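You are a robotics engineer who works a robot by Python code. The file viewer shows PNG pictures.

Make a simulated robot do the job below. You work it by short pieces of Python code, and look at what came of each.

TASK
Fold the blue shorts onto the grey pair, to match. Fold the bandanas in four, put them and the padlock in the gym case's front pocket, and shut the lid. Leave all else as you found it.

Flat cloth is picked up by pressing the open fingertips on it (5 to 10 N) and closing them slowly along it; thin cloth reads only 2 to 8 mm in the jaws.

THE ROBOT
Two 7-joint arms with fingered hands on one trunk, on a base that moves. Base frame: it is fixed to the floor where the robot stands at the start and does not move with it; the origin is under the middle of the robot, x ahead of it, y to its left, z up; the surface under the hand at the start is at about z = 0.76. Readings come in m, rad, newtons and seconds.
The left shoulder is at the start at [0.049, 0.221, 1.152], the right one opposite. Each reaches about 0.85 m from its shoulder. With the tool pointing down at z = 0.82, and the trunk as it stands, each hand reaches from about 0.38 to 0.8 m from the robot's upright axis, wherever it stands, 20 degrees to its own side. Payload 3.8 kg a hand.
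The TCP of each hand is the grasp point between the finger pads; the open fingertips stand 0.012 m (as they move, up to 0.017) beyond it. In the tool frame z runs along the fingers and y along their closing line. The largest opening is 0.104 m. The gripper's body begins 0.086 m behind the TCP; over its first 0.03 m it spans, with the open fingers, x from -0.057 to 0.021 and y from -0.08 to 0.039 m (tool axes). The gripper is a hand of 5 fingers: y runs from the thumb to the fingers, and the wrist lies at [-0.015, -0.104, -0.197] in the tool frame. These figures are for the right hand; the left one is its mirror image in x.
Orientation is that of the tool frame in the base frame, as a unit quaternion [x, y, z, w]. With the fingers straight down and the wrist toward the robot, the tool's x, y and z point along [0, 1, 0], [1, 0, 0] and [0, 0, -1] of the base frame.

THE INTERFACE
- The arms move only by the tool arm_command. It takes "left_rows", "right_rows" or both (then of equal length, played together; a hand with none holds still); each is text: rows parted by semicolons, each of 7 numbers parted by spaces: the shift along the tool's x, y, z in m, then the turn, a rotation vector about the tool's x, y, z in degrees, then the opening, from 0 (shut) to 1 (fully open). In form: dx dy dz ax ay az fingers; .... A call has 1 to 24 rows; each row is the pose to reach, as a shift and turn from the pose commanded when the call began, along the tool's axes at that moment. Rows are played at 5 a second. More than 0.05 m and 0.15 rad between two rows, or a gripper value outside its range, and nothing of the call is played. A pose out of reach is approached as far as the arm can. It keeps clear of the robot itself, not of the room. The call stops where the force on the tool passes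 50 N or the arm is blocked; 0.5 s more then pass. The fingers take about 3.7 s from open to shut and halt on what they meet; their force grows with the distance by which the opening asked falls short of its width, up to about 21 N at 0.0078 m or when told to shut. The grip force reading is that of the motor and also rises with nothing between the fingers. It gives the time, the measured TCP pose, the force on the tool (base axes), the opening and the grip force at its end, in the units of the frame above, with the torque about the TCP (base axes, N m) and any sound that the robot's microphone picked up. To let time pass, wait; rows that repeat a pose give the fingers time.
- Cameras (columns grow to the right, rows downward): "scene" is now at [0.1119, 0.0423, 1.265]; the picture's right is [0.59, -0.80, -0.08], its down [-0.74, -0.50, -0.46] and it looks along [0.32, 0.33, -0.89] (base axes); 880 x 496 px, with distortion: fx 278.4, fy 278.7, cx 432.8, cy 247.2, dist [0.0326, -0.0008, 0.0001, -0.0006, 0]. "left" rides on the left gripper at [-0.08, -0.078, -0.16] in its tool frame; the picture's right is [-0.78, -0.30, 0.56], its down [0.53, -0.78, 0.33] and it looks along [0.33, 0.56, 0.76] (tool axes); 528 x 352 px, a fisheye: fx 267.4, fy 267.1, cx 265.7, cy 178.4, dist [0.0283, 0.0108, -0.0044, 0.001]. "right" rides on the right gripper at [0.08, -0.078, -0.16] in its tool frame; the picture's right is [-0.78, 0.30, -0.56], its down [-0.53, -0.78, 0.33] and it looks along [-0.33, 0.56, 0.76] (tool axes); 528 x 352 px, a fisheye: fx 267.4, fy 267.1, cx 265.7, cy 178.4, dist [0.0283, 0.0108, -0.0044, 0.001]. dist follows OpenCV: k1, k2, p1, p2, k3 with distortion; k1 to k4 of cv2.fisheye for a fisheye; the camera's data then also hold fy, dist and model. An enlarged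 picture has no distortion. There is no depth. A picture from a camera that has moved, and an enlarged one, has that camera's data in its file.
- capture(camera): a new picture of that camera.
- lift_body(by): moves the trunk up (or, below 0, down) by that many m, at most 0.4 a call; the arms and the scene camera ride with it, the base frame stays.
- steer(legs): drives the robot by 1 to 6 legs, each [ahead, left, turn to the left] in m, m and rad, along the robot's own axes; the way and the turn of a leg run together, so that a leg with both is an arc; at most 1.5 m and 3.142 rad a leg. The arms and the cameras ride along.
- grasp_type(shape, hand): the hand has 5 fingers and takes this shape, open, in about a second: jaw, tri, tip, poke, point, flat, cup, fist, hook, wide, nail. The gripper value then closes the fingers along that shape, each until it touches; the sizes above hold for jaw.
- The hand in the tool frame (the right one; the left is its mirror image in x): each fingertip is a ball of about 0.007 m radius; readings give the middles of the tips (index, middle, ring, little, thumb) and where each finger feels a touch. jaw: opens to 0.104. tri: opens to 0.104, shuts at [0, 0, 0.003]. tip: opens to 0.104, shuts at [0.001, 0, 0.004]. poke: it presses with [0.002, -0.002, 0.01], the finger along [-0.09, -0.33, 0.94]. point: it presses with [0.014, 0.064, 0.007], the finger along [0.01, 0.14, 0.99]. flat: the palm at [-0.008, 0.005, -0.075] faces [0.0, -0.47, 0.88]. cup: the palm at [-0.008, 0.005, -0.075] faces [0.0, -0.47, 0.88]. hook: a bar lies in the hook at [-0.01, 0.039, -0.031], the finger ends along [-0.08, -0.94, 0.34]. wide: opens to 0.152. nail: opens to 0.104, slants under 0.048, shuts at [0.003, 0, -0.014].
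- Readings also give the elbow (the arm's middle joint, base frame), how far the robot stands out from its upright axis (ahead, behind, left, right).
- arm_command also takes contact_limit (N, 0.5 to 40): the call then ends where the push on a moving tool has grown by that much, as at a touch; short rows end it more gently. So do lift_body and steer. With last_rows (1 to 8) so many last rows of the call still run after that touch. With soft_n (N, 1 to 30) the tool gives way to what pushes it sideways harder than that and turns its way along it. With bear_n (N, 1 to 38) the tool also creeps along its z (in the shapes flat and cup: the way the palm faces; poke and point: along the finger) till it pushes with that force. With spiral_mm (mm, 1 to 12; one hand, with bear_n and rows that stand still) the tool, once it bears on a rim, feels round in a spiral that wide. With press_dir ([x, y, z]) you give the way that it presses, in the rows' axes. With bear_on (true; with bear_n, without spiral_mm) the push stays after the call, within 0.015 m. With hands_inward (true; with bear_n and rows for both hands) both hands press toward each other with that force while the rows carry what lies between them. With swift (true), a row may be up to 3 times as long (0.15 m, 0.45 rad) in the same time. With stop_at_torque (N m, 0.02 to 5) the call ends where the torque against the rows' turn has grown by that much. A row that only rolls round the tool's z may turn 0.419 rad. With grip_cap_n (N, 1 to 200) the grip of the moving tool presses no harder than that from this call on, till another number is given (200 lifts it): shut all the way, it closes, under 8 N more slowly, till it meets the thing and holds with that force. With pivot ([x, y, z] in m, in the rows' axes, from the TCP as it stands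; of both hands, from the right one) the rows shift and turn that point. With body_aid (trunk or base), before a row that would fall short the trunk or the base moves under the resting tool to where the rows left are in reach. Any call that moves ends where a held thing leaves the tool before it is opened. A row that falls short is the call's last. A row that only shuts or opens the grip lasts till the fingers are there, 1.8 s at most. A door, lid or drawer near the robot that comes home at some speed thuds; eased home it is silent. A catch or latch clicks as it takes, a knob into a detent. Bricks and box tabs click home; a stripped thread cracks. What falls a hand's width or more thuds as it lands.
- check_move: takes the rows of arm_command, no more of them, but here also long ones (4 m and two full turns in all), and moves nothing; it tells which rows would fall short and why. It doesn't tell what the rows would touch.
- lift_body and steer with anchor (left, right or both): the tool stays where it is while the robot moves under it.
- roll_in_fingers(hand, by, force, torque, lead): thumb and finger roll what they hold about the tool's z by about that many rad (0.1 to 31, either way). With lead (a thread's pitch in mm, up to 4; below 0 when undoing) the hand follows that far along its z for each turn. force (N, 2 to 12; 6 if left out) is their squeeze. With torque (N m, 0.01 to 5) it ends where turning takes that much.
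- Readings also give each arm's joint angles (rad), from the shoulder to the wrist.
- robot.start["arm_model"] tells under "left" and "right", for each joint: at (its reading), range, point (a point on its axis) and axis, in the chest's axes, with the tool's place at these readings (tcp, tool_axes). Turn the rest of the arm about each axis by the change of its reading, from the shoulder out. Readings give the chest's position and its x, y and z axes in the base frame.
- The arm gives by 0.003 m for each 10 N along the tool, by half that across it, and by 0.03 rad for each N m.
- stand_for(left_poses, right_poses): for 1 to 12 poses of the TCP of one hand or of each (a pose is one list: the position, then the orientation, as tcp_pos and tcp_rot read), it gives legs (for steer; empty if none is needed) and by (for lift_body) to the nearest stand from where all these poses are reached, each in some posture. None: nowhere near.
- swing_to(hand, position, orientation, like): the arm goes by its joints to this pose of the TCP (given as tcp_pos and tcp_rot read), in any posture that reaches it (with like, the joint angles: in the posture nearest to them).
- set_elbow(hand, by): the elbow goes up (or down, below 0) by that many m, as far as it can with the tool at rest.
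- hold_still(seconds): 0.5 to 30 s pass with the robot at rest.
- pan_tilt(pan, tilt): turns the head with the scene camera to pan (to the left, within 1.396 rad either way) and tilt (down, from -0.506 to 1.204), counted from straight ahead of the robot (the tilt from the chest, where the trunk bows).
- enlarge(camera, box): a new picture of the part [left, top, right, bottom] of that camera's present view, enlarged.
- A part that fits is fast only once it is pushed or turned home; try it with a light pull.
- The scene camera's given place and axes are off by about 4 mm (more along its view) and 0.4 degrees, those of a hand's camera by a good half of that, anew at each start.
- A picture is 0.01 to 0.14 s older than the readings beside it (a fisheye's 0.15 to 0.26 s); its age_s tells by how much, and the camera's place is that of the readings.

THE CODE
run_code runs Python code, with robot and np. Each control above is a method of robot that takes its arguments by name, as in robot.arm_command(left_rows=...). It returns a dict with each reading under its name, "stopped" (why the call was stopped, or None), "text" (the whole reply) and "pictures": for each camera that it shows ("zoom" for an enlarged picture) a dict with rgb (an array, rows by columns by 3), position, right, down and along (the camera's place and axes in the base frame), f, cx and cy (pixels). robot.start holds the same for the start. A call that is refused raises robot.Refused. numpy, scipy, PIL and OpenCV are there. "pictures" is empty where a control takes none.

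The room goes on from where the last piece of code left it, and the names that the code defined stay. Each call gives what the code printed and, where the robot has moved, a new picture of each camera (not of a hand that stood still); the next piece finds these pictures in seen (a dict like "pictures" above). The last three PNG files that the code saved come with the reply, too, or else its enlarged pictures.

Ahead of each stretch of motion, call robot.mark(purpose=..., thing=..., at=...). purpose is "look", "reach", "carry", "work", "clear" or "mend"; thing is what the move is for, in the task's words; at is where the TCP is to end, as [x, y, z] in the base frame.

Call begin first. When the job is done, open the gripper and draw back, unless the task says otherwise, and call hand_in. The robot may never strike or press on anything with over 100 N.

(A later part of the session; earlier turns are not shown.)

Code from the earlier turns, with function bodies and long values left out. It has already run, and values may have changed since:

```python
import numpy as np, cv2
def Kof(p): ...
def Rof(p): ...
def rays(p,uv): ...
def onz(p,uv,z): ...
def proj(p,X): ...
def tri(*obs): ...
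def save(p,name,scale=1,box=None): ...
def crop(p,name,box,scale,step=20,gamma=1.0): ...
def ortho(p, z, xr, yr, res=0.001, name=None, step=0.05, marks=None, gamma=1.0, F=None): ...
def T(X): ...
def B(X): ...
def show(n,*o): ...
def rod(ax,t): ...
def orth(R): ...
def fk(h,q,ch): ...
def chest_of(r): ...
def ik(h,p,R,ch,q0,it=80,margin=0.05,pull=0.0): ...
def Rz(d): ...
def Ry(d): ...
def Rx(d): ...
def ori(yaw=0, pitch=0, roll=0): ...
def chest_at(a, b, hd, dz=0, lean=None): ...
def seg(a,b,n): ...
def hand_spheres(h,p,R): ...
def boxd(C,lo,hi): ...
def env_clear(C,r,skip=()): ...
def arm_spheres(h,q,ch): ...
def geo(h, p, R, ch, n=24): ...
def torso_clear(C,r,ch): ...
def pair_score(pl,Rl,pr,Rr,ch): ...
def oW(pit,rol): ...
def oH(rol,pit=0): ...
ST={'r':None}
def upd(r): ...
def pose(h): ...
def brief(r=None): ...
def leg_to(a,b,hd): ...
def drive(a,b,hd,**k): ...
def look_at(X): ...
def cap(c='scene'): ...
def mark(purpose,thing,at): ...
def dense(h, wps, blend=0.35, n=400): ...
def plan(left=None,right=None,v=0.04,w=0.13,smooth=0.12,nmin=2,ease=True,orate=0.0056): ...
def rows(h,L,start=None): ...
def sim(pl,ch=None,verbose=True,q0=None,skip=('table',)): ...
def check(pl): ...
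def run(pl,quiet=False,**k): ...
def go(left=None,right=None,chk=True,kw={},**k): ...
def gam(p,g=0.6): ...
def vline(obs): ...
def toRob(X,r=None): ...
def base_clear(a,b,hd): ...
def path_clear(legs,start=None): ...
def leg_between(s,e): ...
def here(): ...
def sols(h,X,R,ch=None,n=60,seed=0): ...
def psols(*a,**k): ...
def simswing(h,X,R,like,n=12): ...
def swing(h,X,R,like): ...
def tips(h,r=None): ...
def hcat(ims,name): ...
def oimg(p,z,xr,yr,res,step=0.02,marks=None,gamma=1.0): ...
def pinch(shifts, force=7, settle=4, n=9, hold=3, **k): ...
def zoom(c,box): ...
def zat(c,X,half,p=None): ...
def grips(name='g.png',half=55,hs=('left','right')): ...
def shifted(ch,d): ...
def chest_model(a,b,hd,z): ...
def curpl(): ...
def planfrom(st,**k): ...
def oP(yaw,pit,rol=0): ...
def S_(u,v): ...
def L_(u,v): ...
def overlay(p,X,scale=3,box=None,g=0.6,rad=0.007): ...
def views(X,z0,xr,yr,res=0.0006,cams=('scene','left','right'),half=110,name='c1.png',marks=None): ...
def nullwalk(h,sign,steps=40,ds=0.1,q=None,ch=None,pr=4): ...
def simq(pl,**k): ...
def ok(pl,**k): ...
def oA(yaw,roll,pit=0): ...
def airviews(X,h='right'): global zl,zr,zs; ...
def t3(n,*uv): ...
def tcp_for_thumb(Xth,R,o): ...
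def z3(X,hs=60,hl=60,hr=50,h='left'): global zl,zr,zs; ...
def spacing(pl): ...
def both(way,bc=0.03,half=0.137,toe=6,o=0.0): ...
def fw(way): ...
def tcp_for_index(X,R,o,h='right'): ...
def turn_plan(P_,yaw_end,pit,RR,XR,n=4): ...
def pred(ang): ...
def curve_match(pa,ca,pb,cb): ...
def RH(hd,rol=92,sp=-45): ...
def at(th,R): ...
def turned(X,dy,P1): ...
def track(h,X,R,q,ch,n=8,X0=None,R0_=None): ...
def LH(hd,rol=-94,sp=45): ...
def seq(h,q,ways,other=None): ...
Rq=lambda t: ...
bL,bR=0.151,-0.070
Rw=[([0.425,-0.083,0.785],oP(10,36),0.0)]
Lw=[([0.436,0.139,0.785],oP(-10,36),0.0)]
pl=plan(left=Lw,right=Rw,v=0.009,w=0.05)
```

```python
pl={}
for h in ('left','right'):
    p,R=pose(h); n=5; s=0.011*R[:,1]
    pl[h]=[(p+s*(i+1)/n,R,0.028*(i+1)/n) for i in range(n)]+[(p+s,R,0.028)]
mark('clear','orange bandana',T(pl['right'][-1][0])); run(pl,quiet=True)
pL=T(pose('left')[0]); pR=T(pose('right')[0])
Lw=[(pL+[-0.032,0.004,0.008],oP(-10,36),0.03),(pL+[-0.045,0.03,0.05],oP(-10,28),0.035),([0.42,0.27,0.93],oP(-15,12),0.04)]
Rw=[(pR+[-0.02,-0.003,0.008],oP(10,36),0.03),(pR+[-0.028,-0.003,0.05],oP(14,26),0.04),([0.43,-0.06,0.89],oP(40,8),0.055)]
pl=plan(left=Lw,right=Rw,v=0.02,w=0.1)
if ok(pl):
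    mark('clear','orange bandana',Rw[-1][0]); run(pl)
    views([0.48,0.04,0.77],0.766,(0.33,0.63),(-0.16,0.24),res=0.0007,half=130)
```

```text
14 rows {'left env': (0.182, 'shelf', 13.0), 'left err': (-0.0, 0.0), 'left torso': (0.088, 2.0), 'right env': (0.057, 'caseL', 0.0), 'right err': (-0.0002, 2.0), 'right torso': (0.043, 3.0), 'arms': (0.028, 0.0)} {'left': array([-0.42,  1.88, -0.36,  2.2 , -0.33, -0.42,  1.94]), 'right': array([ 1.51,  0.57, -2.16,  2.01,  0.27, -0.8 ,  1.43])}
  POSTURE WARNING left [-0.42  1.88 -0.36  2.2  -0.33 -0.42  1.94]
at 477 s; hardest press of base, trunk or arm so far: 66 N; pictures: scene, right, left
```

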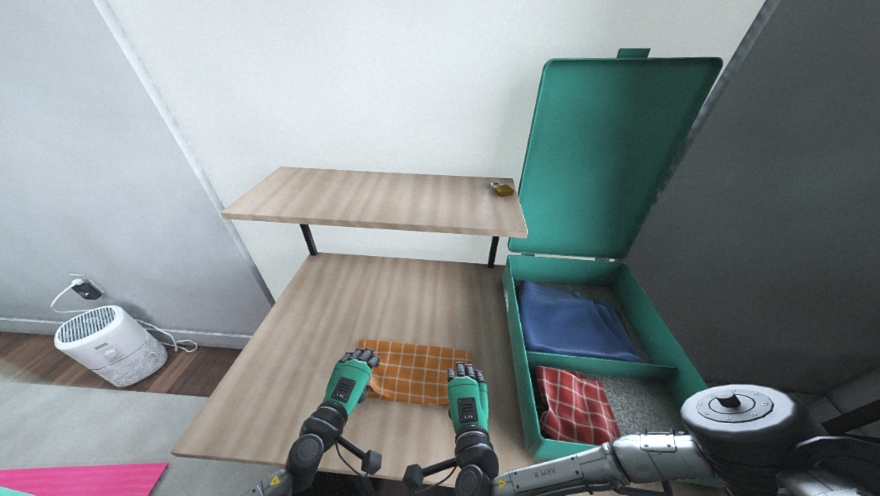

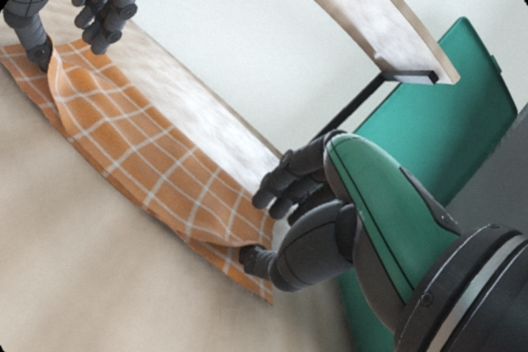

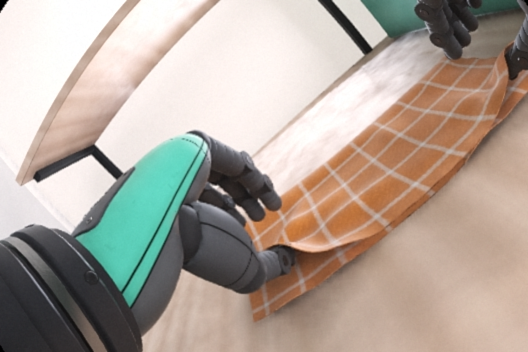

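```python
for end in (([0.47,0.27,0.90],oP(-15,25),0.04),([0.50,0.28,0.90],oP(-10,15),0.04),([0.46,0.25,0.88],oP(-10,36),0.04)):
    Lw=[(pL+[-0.034,0.004,0.008],oP(-10,36),0.03),(pL+[-0.04,0.035,0.05],oP(-10,32),0.035),end]
    pl=plan(left=Lw,right=Rw,v=0.02,w=0.1)
    if ok(pl):
        mark('clear','orange bandana',Rw[-1][0]); run(pl)
        views([0.48,0.04,0.77],0.766,(0.33,0.63),(-0.16,0.24),res=0.0007,half=130); break
```

```text
14 rows {'left env': (0.165, 'shelf', 13.0), 'left err': (-0.0, 0.0), 'left torso': (0.088, 2.0), 'right env': (0.057, 'caseL', 0.0), 'right err': (-0.0001, 1.0), 'right torso': (0.043, 3.0), 'arms': (0.028, 0.0)} {'left': array([-0.33,  1.34, -0.33,  2.01, -0.45, -0.35,  1.54]), 'right': array([ 1.51,  0.57, -2.16,  2.01,  0.27, -0.8 ,  1.43])}
check: every row is in reach
t 480.6 stopped: None
  left T [0.4695 0.2705 0.8992] z [ 0.42 -0.   -0.91] y [ 0.88 -0.25  0.41] F [ 0.3  0.8 -0.2] open 0.0403 grip 0.1 elbow [0.05 0.44 1.21] q [-0.36  1.33 -0.31  2.01 -0.46 -0.35  1.55]
  right T [ 0.4295 -0.06    0.8897] z [ 0.14  0.   -0.99] y [0.76 0.65 0.11] F [ 0.4 -0.2  0.4] open 0.0531 grip 0.0 elbow [ 0.3  -0.42  1.25] q [ 1.5   0.57 -2.16  2.02  0.26 -0.8   1.43]
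  robot T [ 0.034 -0.063] hd -0.4 chest z 1.2901 lean 1.5
  > left joints allow a turn about the tool's z of: [4.712, -3.142]
  > right joints allow a turn about the tool's z of: [2.269, -0.873]
  > hardest press of base, trunk or arm so far: 66 N
  > stops so far: 2
at 481 s; hardest press of base, trunk or arm so far: 66 N; pictures: scene, right, left, c1.png
```

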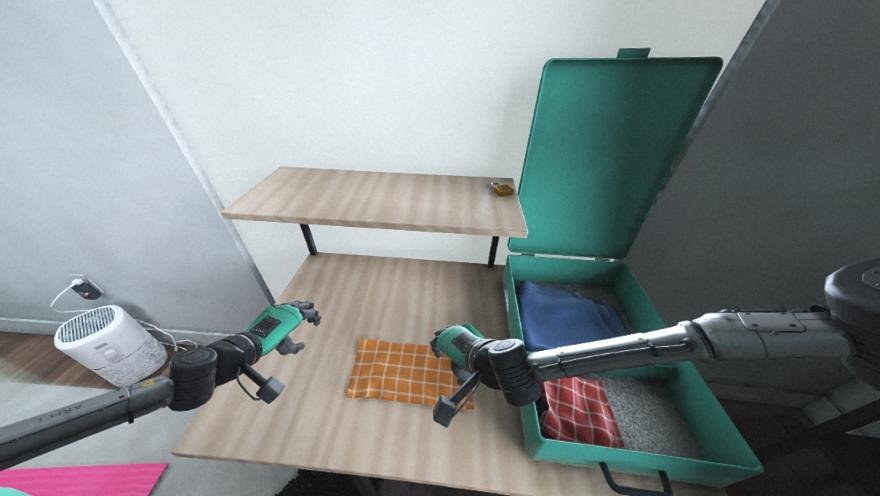

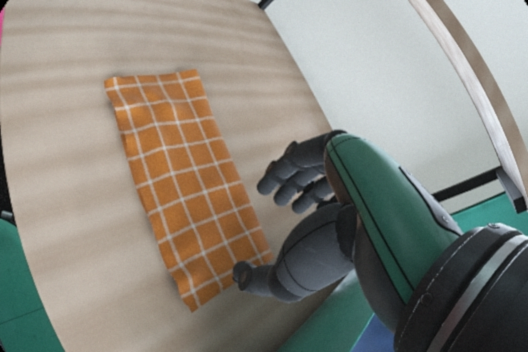

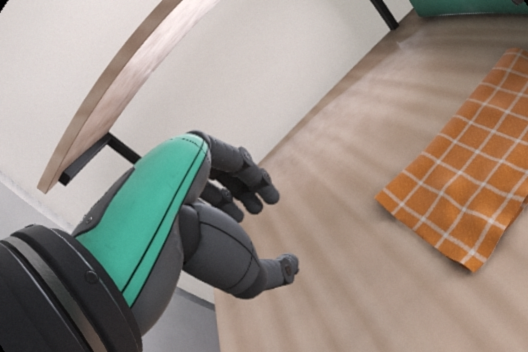

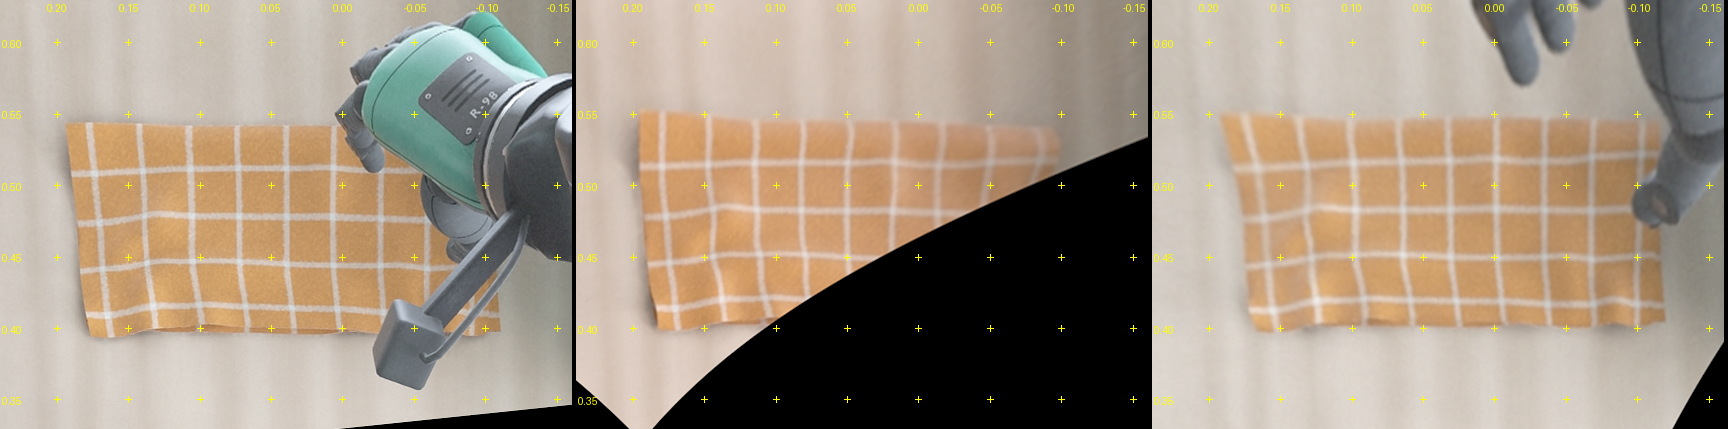

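```python
ch=chest_of(ST['r']); qr=np.array(ST['r']['right_joint angles'])
XP=np.array([0.474,0.031,0.774]); RP=oP(91,0)
ways=[([0.465,0.01,0.84],oP(80,2)),(XP,RP),([0.46,0.0,1.0],RP),([0.43,-0.2,1.06],oP(90,0)),([0.418,-0.50,1.04],oP(90,0)),([0.418,-0.535,0.93],oP(90,0,-8)),([0.418,-0.47,0.885],oP(90,0,-15)),([0.418,-0.39,0.81],oP(90,0,-25))]
q=seq('right',qr.copy(),ways,np.array(ST['r']['left_joint angles']))
pl=plan(right=[(X,R,0.06) for X,R in ways[:2]],v=0.025,w=0.12); print(ok(pl))
```

```text
[0.465 0.01  0.84 ] [ 1.67  0.05 -2.51  1.4   0.08  0.13  1.61] 0.0 elb [ 0.34 -0.28  1.29] env 0.086 table torso 0.073 other 0.198
    [0.474 0.031 0.774] [ 1.39 -0.09 -2.5   0.92  0.01  0.44  1.49] 0.0 elb [ 0.33 -0.24  1.21] env 0.019 table torso 0.051 other 0.191
    [0.46 0.   1.  ] [ 2.1   0.12 -2.5   1.62  0.07  0.44  1.7 ] 0.0 elb [ 0.32 -0.3   1.41] env 0.103 shelf torso 0.070 other 0.198
    [ 0.43 -0.2   1.06] [ 2.3   0.88 -2.52  1.95 -0.58  0.73  1.92] 0.0001 elb [ 0.22 -0.49  1.4 ] env 0.138 shelf torso 0.162 other 0.326
    [ 0.418 -0.5    1.04 ] [ 2.28  1.4  -2.52  1.44 -0.77  1.39  1.39] 0.0 elb [ 0.11 -0.56  1.31] env 0.170 caseR torso 0.204 other 0.326
    [ 0.418 -0.535  0.93 ] [ 1.95  1.27 -2.52  1.31 -0.72  1.15  1.2 ] 0.0001 elb [ 0.15 -0.55  1.3 ] env 0.055 caseR torso 0.198 other 0.326
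    [ 0.418 -0.47   0.885] [ 1.88  1.2  -2.52  1.52 -0.91  0.88  1.47] 0.0002 elb [ 0.17 -0.55  1.3 ] env 0.061 caseR torso 0.193 other 0.326
    [ 0.418 -0.39   0.81 ] [ 1.69  0.91 -2.52  1.59 -1.2   0.6   1.94] 0.0 elb [ 0.24 -0.5   1.28] env 0.030 div torso 0.168 other 0.326
11 rows {'right env': (0.106, 'caseL', 10.0), 'right err': (-0.0002, 6.0), 'right torso': (0.051, 10.0), 'arms': (0.191, 10.0)} {'right': array([ 1.39, -0.1 , -2.52,  0.92,  0.03,  0.44,  1.48])}
  POSTURE WARNING right [ 1.39 -0.1  -2.52  0.92  0.03  0.44  1.48]
False
at 481 s; hardest press of base, trunk or arm so far: 66 N; pictures: none, as the robot has not moved
```

```python
for sg in (1,-1):
    qq=nullwalk('right',sg,steps=16,pr=4); print('--')
qlow,e=ik('right',pose('right')[0],pose('right')[1],ch,[0.6,0.75,-1.3,2.0,0.2,-1.3,1.1]); print(qlow.round(2),T(fk('right',qlow,ch)[2][3]).round(2))
q=seq('right',qlow.copy(),ways,np.array(ST['r']['left_joint angles']))
```

```text
[ 1.55  0.54 -2.21  2.02  0.25 -0.79  1.49] [ 0.31 -0.41  1.26] 0.0
[ 1.73  0.4  -2.4   2.02  0.2  -0.74  1.76] [ 0.33 -0.38  1.3 ] 0.0
[ 1.86  0.24 -2.55  2.02  0.13 -0.71  2.04] [ 0.33 -0.33  1.34] 0.0
[ 1.87  0.22 -2.57  2.02  0.12 -0.71  2.07] [ 0.33 -0.33  1.34] 0.0
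--
[ 1.45  0.6  -2.1   2.02  0.27 -0.81  1.37] [ 0.3  -0.42  1.24] 0.0
[ 1.24  0.68 -1.87  2.02  0.29 -0.86  1.15] [ 0.27 -0.44  1.19] 0.0
[ 1.    0.71 -1.63  2.02  0.3  -0.9   0.94] [ 0.25 -0.45  1.15] 0.0
[ 0.76  0.7  -1.38  2.02  0.29 -0.95  0.74] [ 0.22 -0.45  1.11] 0.0
--
[ 0.75  0.69 -1.37  2.02  0.29 -0.95  0.73] [ 0.21 -0.44  1.11]
    [0.465 0.01  0.84 ] [ 1.06  0.38 -1.6   1.4   1.35 -0.65 -0.45] 0.0 elb [ 0.29 -0.36  1.15] env 0.086 table torso 0.097 other 0.198
    [0.474 0.031 0.774] [ 0.95  0.12 -1.52  0.92  1.66 -0.75 -1.07] 0.0 elb [ 0.28 -0.29  1.11] env 0.019 table torso 0.056 other 0.191
    [0.46 0.   1.  ] [ 1.3   0.48 -1.46  1.62  1.63 -0.98 -0.56] 0.0 elb [ 0.31 -0.39  1.21] env 0.103 shelf torso 0.116 other 0.198
    [ 0.43 -0.2   1.06] [ 1.3   1.1  -1.32  1.95  1.9  -1.14 -0.83] 0.0 elb [ 0.2  -0.53  1.25] env 0.138 shelf torso 0.182 other 0.326
    [ 0.418 -0.5    1.04 ] [ 1.2   1.46 -1.29  1.44  2.19 -1.5  -1.66] 0.0 elb [ 0.11 -0.57  1.27] env 0.170 caseR torso 0.205 other 0.326
    [ 0.418 -0.535  0.93 ] [ 1.08  1.37 -1.39  1.31  2.08 -1.31 -1.8 ] 0.0001 elb [ 0.13 -0.56  1.25] env 0.055 caseR torso 0.201 other 0.326
    [ 0.418 -0.47   0.885] [ 1.05  1.32 -1.45  1.52  1.87 -1.1  -1.54] 0.0001 elb [ 0.14 -0.56  1.24] env 0.061 caseR torso 0.199 other 0.326
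    [ 0.418 -0.39   0.81 ] [ 1.01  1.1  -1.57  1.59  1.49 -0.96 -1.12] 0.0 elb [ 0.18 -0.53  1.2 ] env 0.030 div torso 0.182 other 0.326
at 481 s; hardest press of base, trunk or arm so far: 66 N; pictures: none, as the robot has not moved
```

```python
mark('reach','orange bandana',XP)
upd(robot.set_elbow(hand='right',by=-0.13)); brief()
pl=plan(right=[([0.465,0.012,0.84],oP(80,2),0.06),([0.474,0.031,0.79],RP,0.06)],v=0.025,w=0.12)
if ok(pl):
    run(pl)
    tr=tips('right'); print(tr)
    views([0.48,0.04,0.77],0.766,(0.37,0.59),(-0.13,0.20),res=0.0006,half=110,marks=[t[:2] for t in tr])
```

```text
t 482.1 stopped: None
  left T [0.4693 0.2701 0.899 ] z [ 0.42 -0.   -0.91] y [ 0.88 -0.25  0.41] F [0.3 0.8 0.3] open 0.0403 grip 0.1 elbow [0.05 0.44 1.21] q [-0.35  1.33 -0.31  2.01 -0.46 -0.35  1.55]
  right T [ 0.4291 -0.0608  0.8898] z [ 0.14 -0.01 -0.99] y [0.76 0.65 0.1 ] F [0.2 0.  0.4] open 0.0531 grip 0.1 elbow [ 0.22 -0.45  1.12] q [ 0.8   0.7  -1.41  2.02  0.3  -0.96  0.76]
  robot T [ 0.034 -0.063] hd -0.4 chest z 1.2902 lean 1.5
  > hardest press of base, trunk or arm so far: 66 N
  > stops so far: 2
11 rows {'right env': (0.101, 'shelf', 9.0), 'right err': (-0.0001, 0.0), 'right torso': (0.064, 10.0), 'arms': (0.185, 10.0)} {'right': array([ 1.01,  0.15, -1.6 ,  0.99,  1.72, -0.72, -1.01])}
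check: every row is in reach
t 484.8 stopped: None
  left T [0.4695 0.2703 0.8991] z [ 0.42 -0.   -0.91] y [ 0.88 -0.25  0.41] F [0.1 0.6 0. ] open 0.0403 grip 0.2 elbow [0.05 0.44 1.21] q [-0.35  1.33 -0.31  2.01 -0.46 -0.35  1.55]
  right T [0.4743 0.0325 0.7902] z [ 0.  0. -1.] y [-0.01  1.    0.  ] F [-0.1  0.1  0.2] open 0.0577 grip 0.0 elbow [ 0.29 -0.3   1.12] q [ 0.99  0.16 -1.55  1.    1.66 -0.74 -1.  ]
  robot T [ 0.034 -0.063] hd -0.4 chest z 1.2902 lean 1.5
  > right joints allow a turn about the tool's z of: [0.175, -0.524]
  > hardest press of base, trunk or arm so far: 66 N
  > stops so far: 2
[[ 0.4676  0.07    0.786 ]
 [ 0.4844  0.069   0.7857]
 [ 0.5018  0.069   0.7898]
 [ 0.5164  0.0723  0.8027]
 [ 0.4741 -0.0042  0.7876]]
at 485 s; hardest press of base, trunk or arm so far: 66 N; pictures: scene, right, c1.png
```

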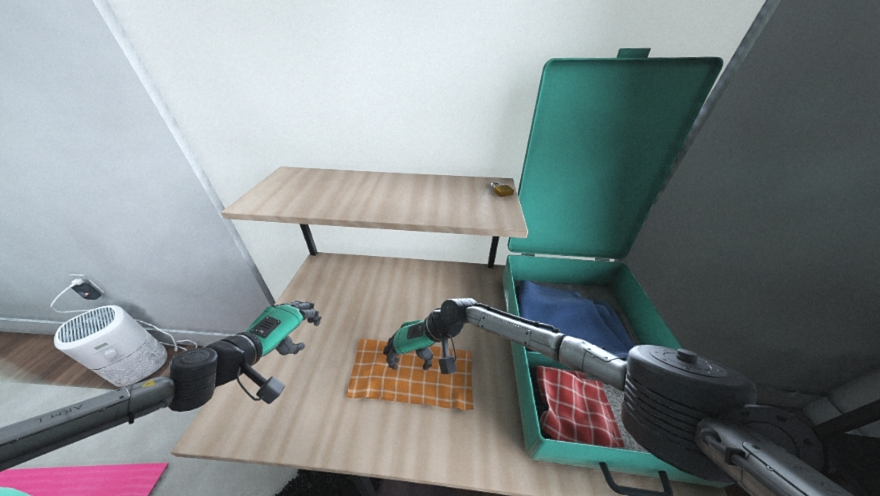

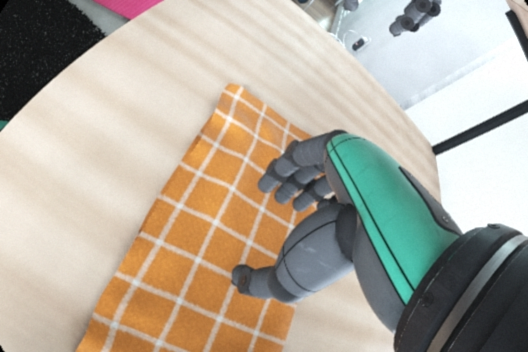

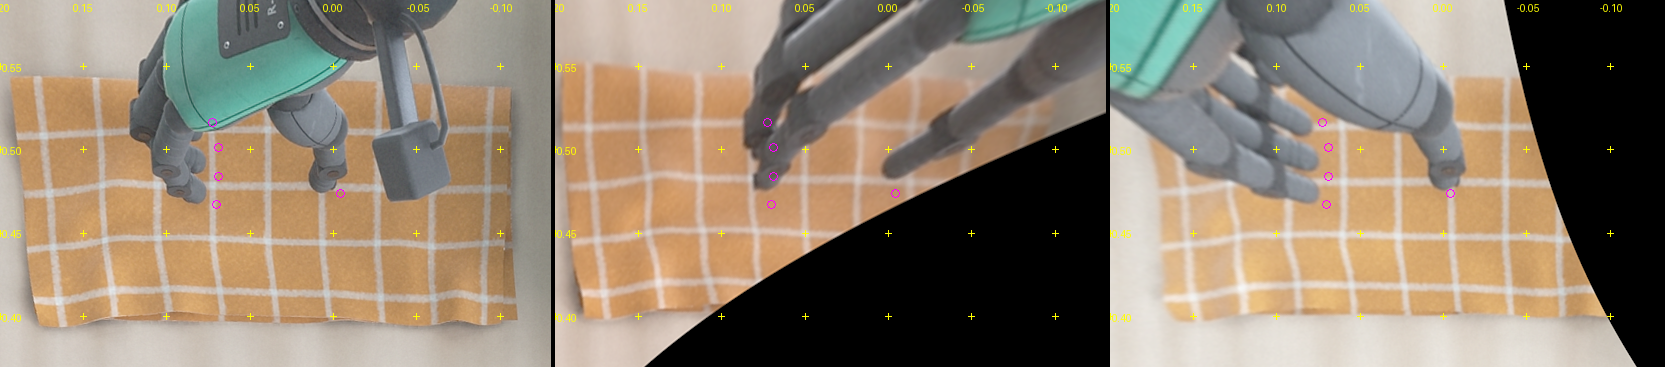

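```python
XP=np.array([0.473,0.027,0.774])
mark('reach','orange bandana',XP)
run(plan(right=[(XP,RP,0.06)],v=0.008),quiet=True)
pinch({'right':[0,0,0]},force=7,settle=4,n=11)
grips('g.png',90,hs=('right',))
```

```text
t 491.4 stopped: None
  left T [0.469  0.2703 0.8994] z [ 0.43 -0.   -0.9 ] y [ 0.88 -0.25  0.41] F [0.5 0.7 0. ] open 0.0403 grip 0.0 elbow [0.05 0.44 1.21] q [-0.35  1.33 -0.31  2.01 -0.46 -0.35  1.55]
  right T [0.4734 0.0288 0.7711] z [ 0.    0.01 -1.  ] y [-0.01  1.    0.01] F [-0.2  1.6  7. ] open 0.0083 grip 21.1 elbow [ 0.28 -0.29  1.11] q [ 0.94  0.13 -1.53  0.92  1.68 -0.73 -1.09]
  robot T [ 0.034 -0.063] hd -0.4 chest z 1.2901 lean 1.4
  > right joints allow a turn about the tool's z of: [0.175, -0.349]
  > hardest press of base, trunk or arm so far: 66 N
  > stops so far: 2
at 491 s; hardest press of base, trunk or arm so far: 66 N; pictures: scene, right, g.png
```

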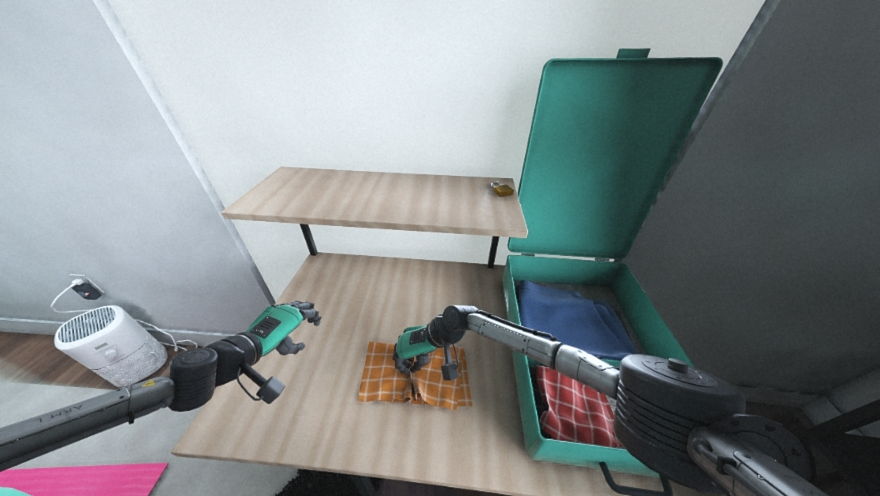

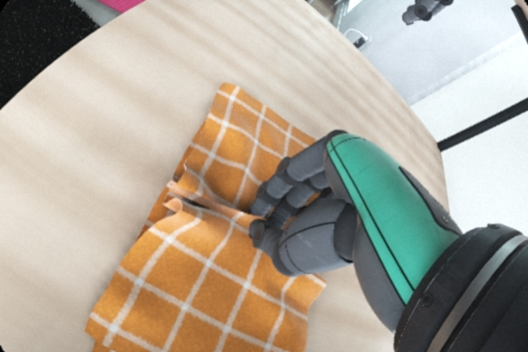

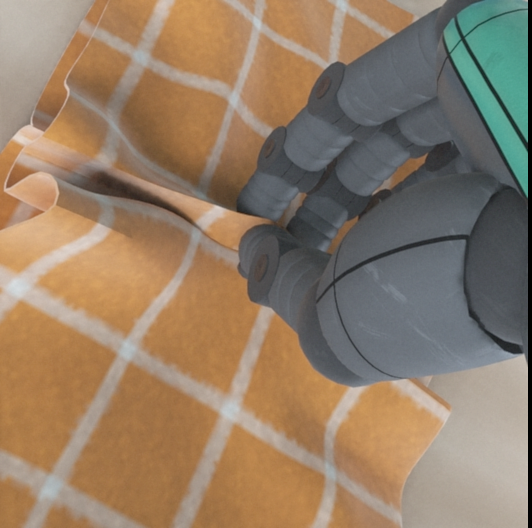

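```python
tr=tips('right'); print(tr)
views([0.48,0.04,0.77],0.767,(0.37,0.59),(-0.13,0.20),res=0.0006,half=110,marks=[t[:2] for t in tr])
p1=zat('scene',[0.45,0.035,0.775],42); crop(p1,'c2.png',(0,0,880,497),1.3,step=50,gamma=0.7)
p2=zat('right',[0.43,0.03,0.775],50); crop(p2,'c3.png',(0,0,528,528),1.6,step=50,gamma=0.7)
```

```text
[[0.4672 0.0395 0.7687]
 [0.4844 0.0389 0.7694]
 [0.5012 0.037  0.7713]
 [0.5153 0.04   0.7829]
 [0.4729 0.0267 0.7704]]
at 491 s; hardest press of base, trunk or arm so far: 66 N; pictures: c1.png, c2.png, c3.png
```

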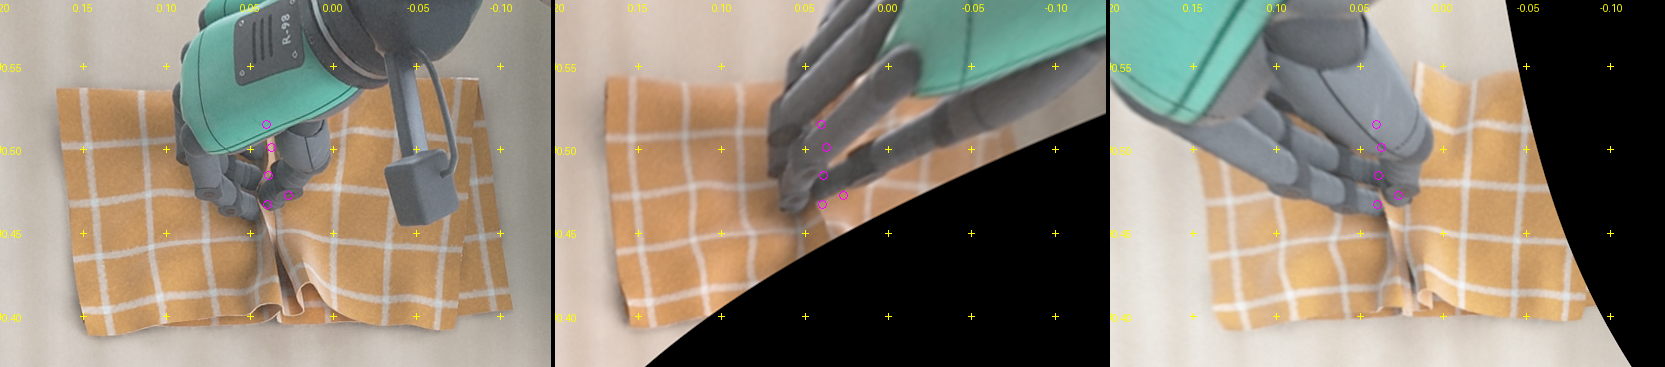

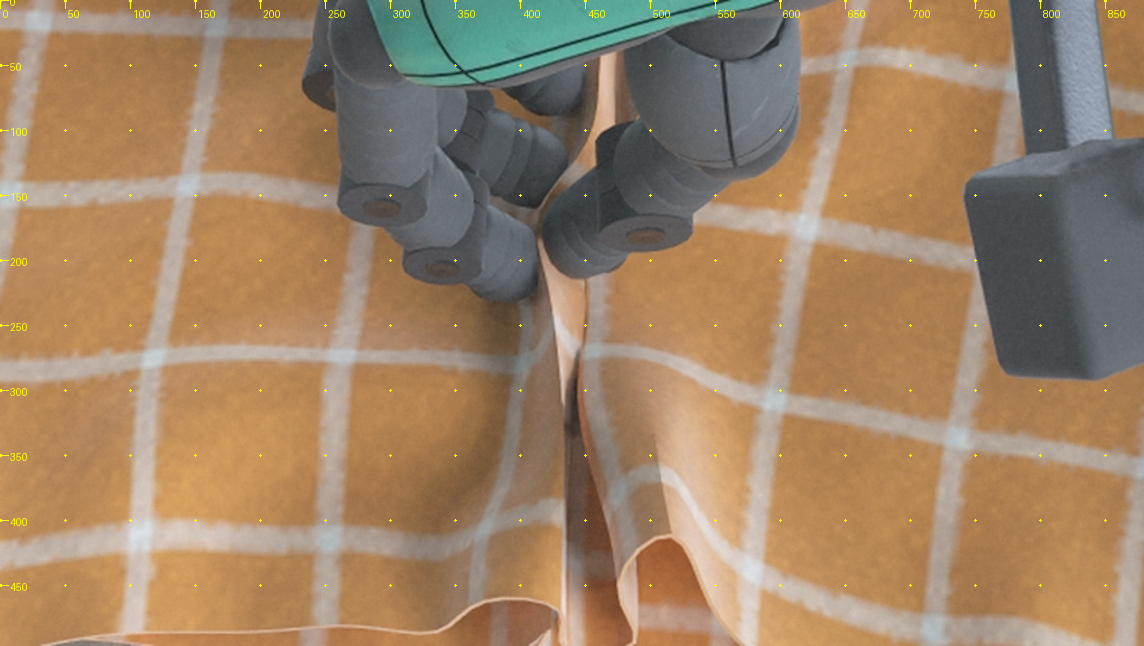

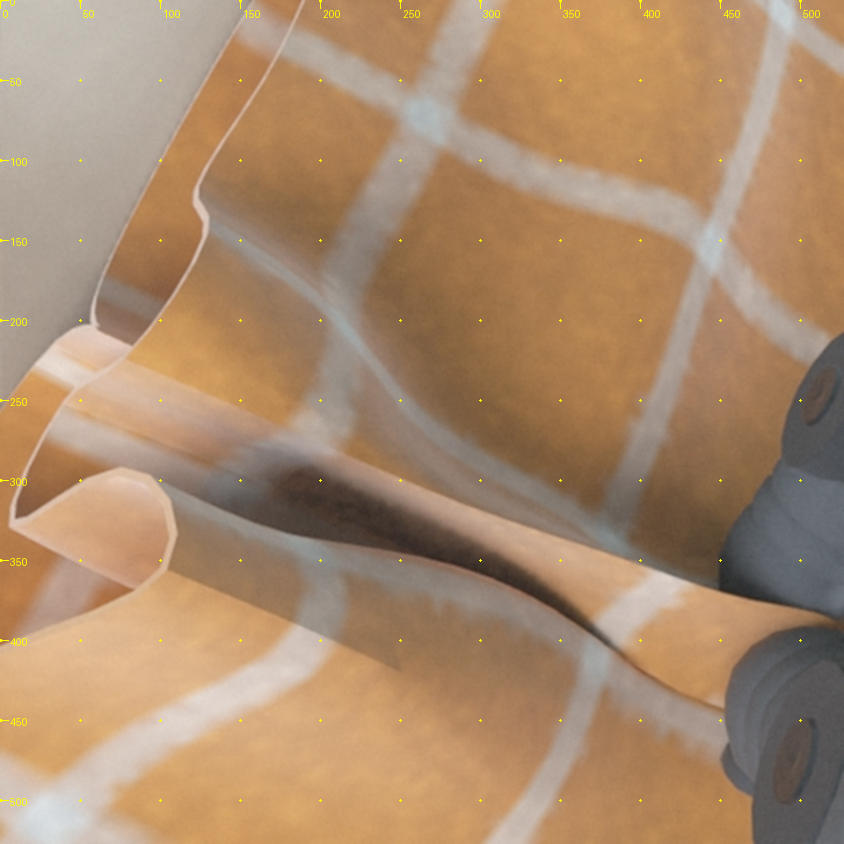

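```python
def tl(r=None):
    r=r or ST['r']; print('   F',T(r['right_wrist_force']).round(1),'M',T(r['right_moment']).round(3),[l for l in r['text'].split('\n') if 'touch' in l or 'feel' in l])
tl()
p,R=pose('right'); n=12
pl={'right':[(p,R,0.008+0.056*(i+1)/n) for i in range(n)]+[(p,R,0.064)]*3}
mark('mend','orange bandana',T(p)); run(pl,bear_n=7); tl()
tr=tips('right'); print(tr)
views([0.48,0.04,0.77],0.767,(0.37,0.59),(-0.13,0.20),res=0.0006,half=110,marks=[t[:2] for t in tr]); grips('g.png',90,hs=('right',))
```

```text
F [-0.2  1.6  7. ] M [ 0.066  0.056 -0.02 ] []
t 495.5 stopped: None
  left T [0.4692 0.2702 0.8994] z [ 0.43 -0.   -0.9 ] y [ 0.88 -0.25  0.41] F [0.7 1.  0. ] open 0.0403 grip 0.0 elbow [0.05 0.44 1.21] q [-0.35  1.33 -0.31  2.01 -0.46 -0.35  1.55]
  right T [0.4743 0.0266 0.772 ] z [ 0.01 -0.   -1.  ] y [-0.01  1.   -0.  ] F [ 0.3 -1.   7.2] open 0.0428 grip 2.7 elbow [ 0.28 -0.29  1.11] q [ 0.95  0.13 -1.53  0.93  1.67 -0.73 -1.07]
  robot T [ 0.034 -0.063] hd -0.4 chest z 1.2901 lean 1.4
  > right joints allow a turn about the tool's z of: [0.175, -0.349]
  > hardest press of base, trunk or arm so far: 66 N
  > stops so far: 2
   F [ 0.3 -1.   7.2] M [-0.196 -0.002 -0.01 ] []
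[[0.4681 0.0511 0.7688]
 [0.4848 0.0568 0.7687]
 [0.5017 0.0533 0.7718]
 [0.5177 0.0545 0.7846]
 [0.4743 0.002  0.7695]]
at 496 s; hardest press of base, trunk or arm so far: 66 N; pictures: scene, right, c1.png, g.png
```

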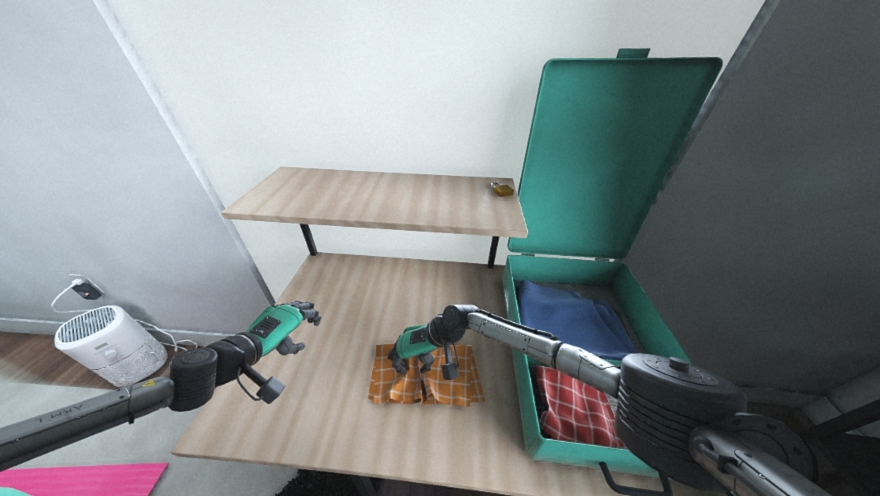

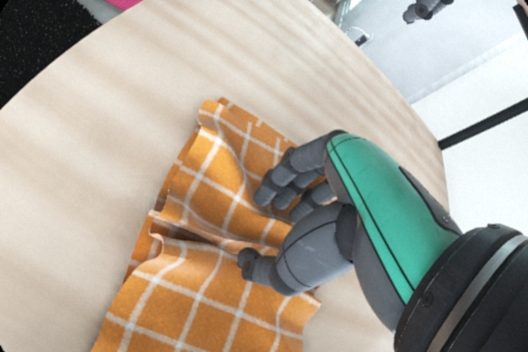

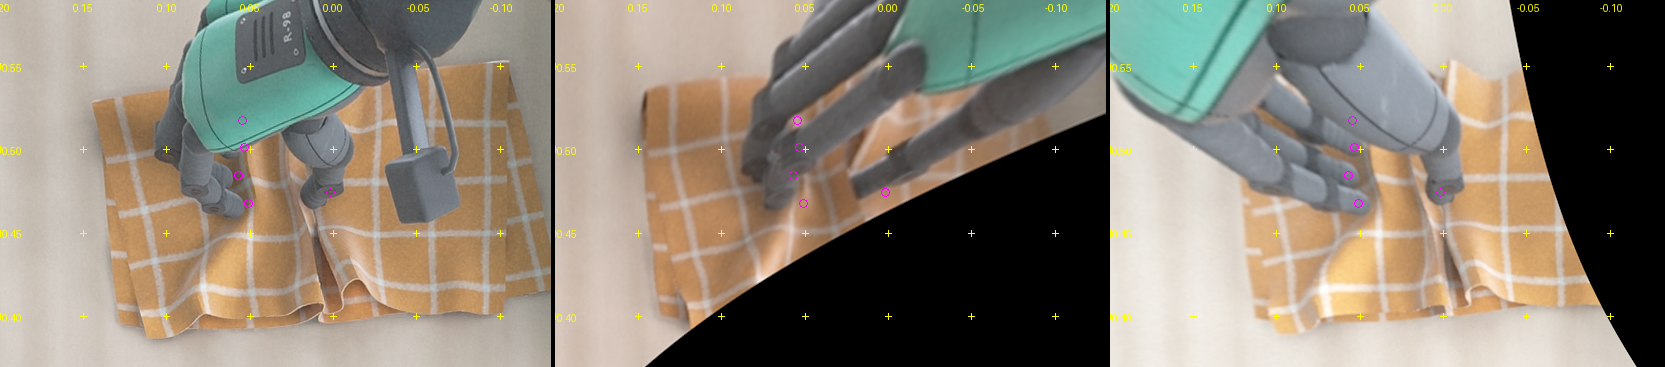

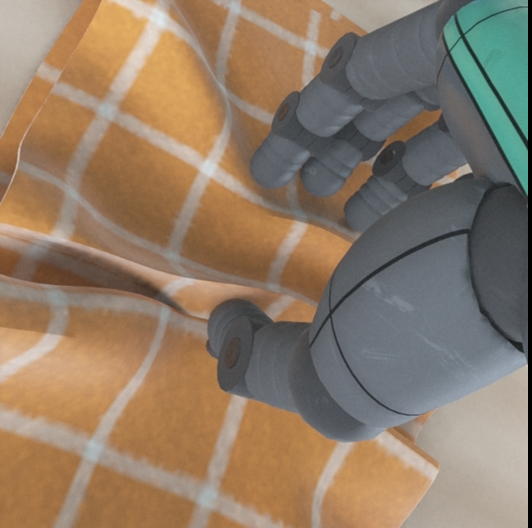

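```python
p=T(pose('right')[0])
Rw=[(p+[0,0,0.035],RP,0.05),([0.465,-0.085,0.85],RP,0.02)]
pl=plan(right=Rw,v=0.016,w=0.1)
if ok(pl):
    mark('mend','orange bandana',Rw[-1][0]); run(pl); tl()
    views([0.47,0.0,0.77],0.767,(0.36,0.59),(-0.16,0.18),res=0.0006,half=110)
    p1=zat('scene',[0.46,0.0,0.775],75); crop(p1,'c2.png',(0,0,880,497),1.4,step=50,gamma=0.7)
```

```text
13 rows {'right env': (0.072, 'caseL', 12.0), 'right err': (-0.0001, 1.0), 'right torso': (0.058, 0.0), 'arms': (0.19, 2.0)} {'right': array([ 1.05,  0.59, -1.51,  1.45,  1.68, -0.82, -0.96])}
check: every row is in reach
t 498.8 stopped: None
  left T [0.4694 0.2702 0.899 ] z [ 0.42 -0.   -0.91] y [ 0.88 -0.25  0.41] F [0.5 1.  0.1] open 0.0403 grip 0.0 elbow [0.05 0.44 1.21] q [-0.35  1.33 -0.31  2.01 -0.46 -0.35  1.55]
  right T [ 0.4651 -0.0855  0.8463] z [-0.  0. -1.] y [-0.02  1.    0.  ] F [-0.3  0.1  0.1] open 0.0191 grip 0.1 elbow [ 0.27 -0.42  1.15] q [ 1.04  0.58 -1.51  1.44  1.68 -0.83 -0.98]
  robot T [ 0.034 -0.063] hd -0.4 chest z 1.2904 lean 1.5
  > right joints allow a turn about the tool's z of: [3.665, -2.094]
  > hardest press of base, trunk or arm so far: 66 N
  > stops so far: 2
   F [-0.3  0.1  0.1] M [-0.015 -0.017 -0.03 ] []
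at 499 s; hardest press of base, trunk or arm so far: 66 N; pictures: scene, right, c1.png, c2.png
```

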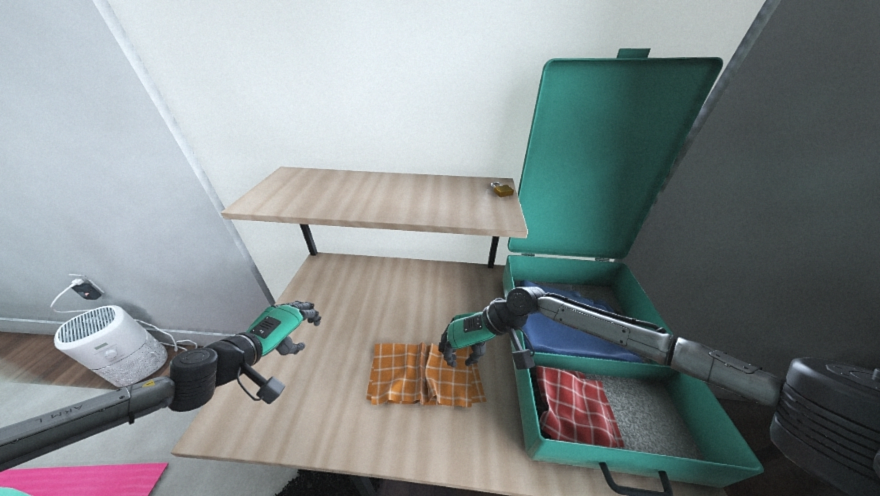

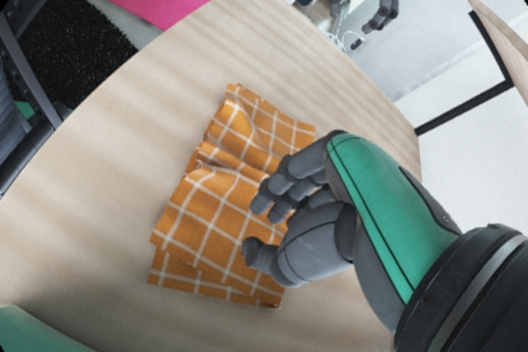

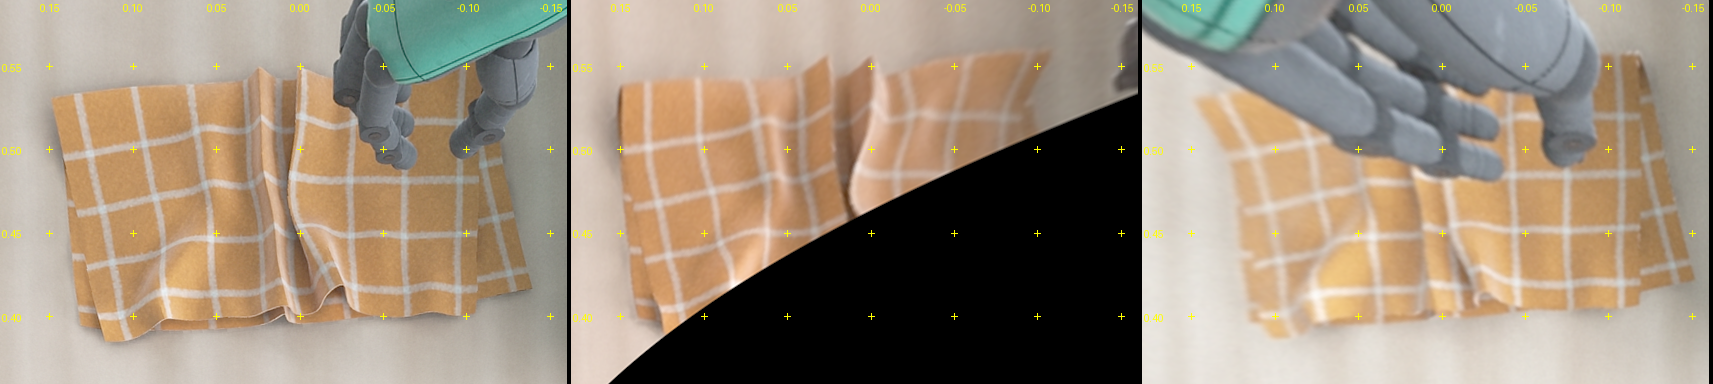

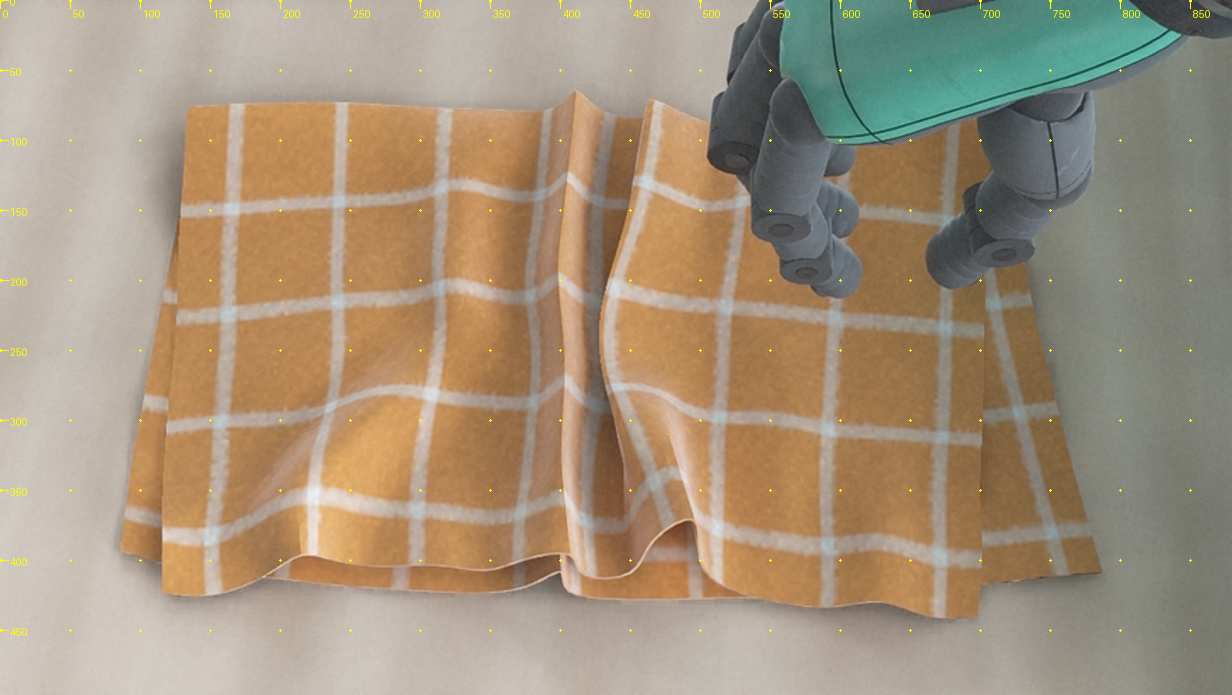

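```python
RLp=oP(-20,12); RRp=oP(91,0,6)
for R in (RRp,oP(91,0,-6)):
    print(T(R@np.array([0,-0.037,0.003])).round(4),T(R@np.array([0,0.037,0.004])).round(4))
XLp=tcp_for_thumb([0.450,0.116,0.776],RLp,0.04); XRp=tcp_for_thumb([0.462,-0.099,0.776],RRp,0.05)
print(XLp,XRp)
pl=plan(left=[(XLp+[0,0.02,0.05],RLp,0.04),(XLp,RLp,0.04)],right=[(XRp+[0,0,0.04],RRp,0.045),(XRp,RRp,0.05)],v=0.02,w=0.1); print(ok(pl))
q=seq('right',np.array(ST['r']['right_joint angles']),[(XRp,RRp),(XRp+[0,-0.055,-0.006],RRp)])
```

```text
[ 0.0006 -0.0365 -0.0069] [-0.0006  0.0372 -0.0001]
[ 0.0006 -0.0371  0.0009] [-0.0006  0.0364 -0.0078]
[0.4744 0.1066 0.7853] [ 0.4614 -0.0671  0.7834]
13 rows {'left env': (0.166, 'shelf', 0.0), 'left err': (-0.0001, 0.0), 'left torso': (0.152, 12.0), 'right env': (0.024, 'caseL', 12.0), 'right err': (-0.0002, 11.0), 'right torso': (0.105, 11.0), 'arms': (0.108, 12.0)} {'left': array([ 0.25,  0.83, -0.94,  1.76, -0.03, -0.6 ,  0.89]), 'right': array([ 0.88,  0.48, -1.44,  1.22,  1.81, -0.74, -1.26])}
check: every row is in reach
True
    [ 0.461 -0.067  0.783] [ 0.88  0.48 -1.44  1.22  1.81 -0.74 -1.26] 0.0001 elb [ 0.26 -0.39  1.11] env 0.024 caseL torso 0.105 
    [ 0.461 -0.122  0.777] [ 0.84  0.58 -1.4   1.23  1.87 -0.79 -1.38] 0.0 elb [ 0.24 -0.42  1.11] env -0.008 caseL torso 0.119
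at 499 s; hardest press of base, trunk or arm so far: 66 N; pictures: scene
```

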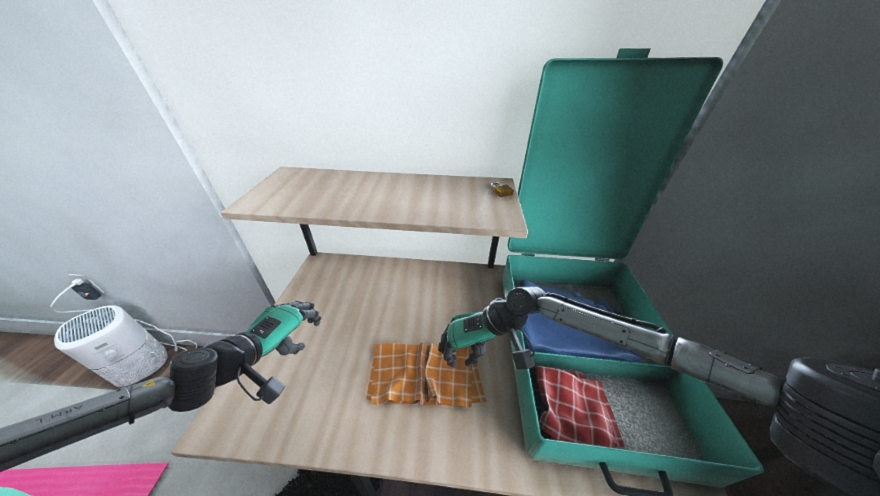

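```python
for yaw,tilt,op in ((91,3,0.07),(70,4,0.06),(55,4,0.06),(40,4,0.05)):
    R=oP(yaw,0)@Rx(-tilt)
    if T(R@np.array([0,-0.037,0]))[2]>0: R=oP(yaw,0)@Rx(tilt)
    X=tcp_for_thumb([0.462,-0.099,0.776],R,op); print(yaw,op,T(R@np.array([0,-0.037,0])).round(4))
    q=seq('right',np.array(ST['r']['right_joint angles']),[(X,R),(X+[0,-0.055,-0.006],R)],np.array([0.25,0.83,-0.94,1.76,-0.03,-0.6,0.89]))
```

```text
91 0.07 [ 0.0006 -0.0369 -0.0019]
    [ 0.461 -0.057  0.782] [ 0.91  0.44 -1.49  1.21  1.74 -0.74 -1.16] 0.0001 elb [ 0.26 -0.38  1.12] env 0.028 table torso 0.100 other 0.096
    [ 0.461 -0.112  0.776] [ 0.88  0.55 -1.45  1.24  1.8  -0.77 -1.28] 0.0 elb [ 0.25 -0.41  1.12] env -0.001 caseL torso 0.116 other 0.151
70 0.06 [-0.0126 -0.0347 -0.0026]
    [ 0.475 -0.064  0.783] [ 0.92  0.53 -1.57  1.36  1.44 -0.48 -0.57] 0.0 elb [ 0.26 -0.4   1.12] env 0.028 table torso 0.113 other 0.112
    [ 0.475 -0.119  0.777] [ 0.88  0.65 -1.52  1.38  1.59 -0.49 -0.78] 0.0 elb [ 0.24 -0.43  1.13] env -0.005 caseL torso 0.128 other 0.167
55 0.06 [-0.0212 -0.0302 -0.0026]
    [ 0.483 -0.069  0.783] [ 0.87  0.55 -1.52  1.44  0.92 -0.46  0.07] 0.0 elb [ 0.25 -0.41  1.11] env 0.028 table torso 0.115 other 0.099
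    [ 0.483 -0.124  0.777] [ 0.89  0.68 -1.57  1.47  1.09 -0.38 -0.09] 0.0001 elb [ 0.24 -0.44  1.13] env -0.006 caseL torso 0.132 other 0.153
40 0.05 [-0.0283 -0.0237 -0.0026]
    [ 0.487 -0.078  0.782] [ 0.72  0.56 -1.37  1.52  0.49 -0.59  0.53] 0.0 elb [ 0.22 -0.41  1.09] env 0.028 table torso 0.114 other 0.078
    [ 0.487 -0.133  0.776] [ 0.73  0.69 -1.4   1.55  0.58 -0.5   0.46] 0.0 elb [ 0.21 -0.44  1.11] env -0.010 caseL torso 0.133 other 0.131
at 499 s; hardest press of base, trunk or arm so far: 66 N; pictures: none, as the robot has not moved
```

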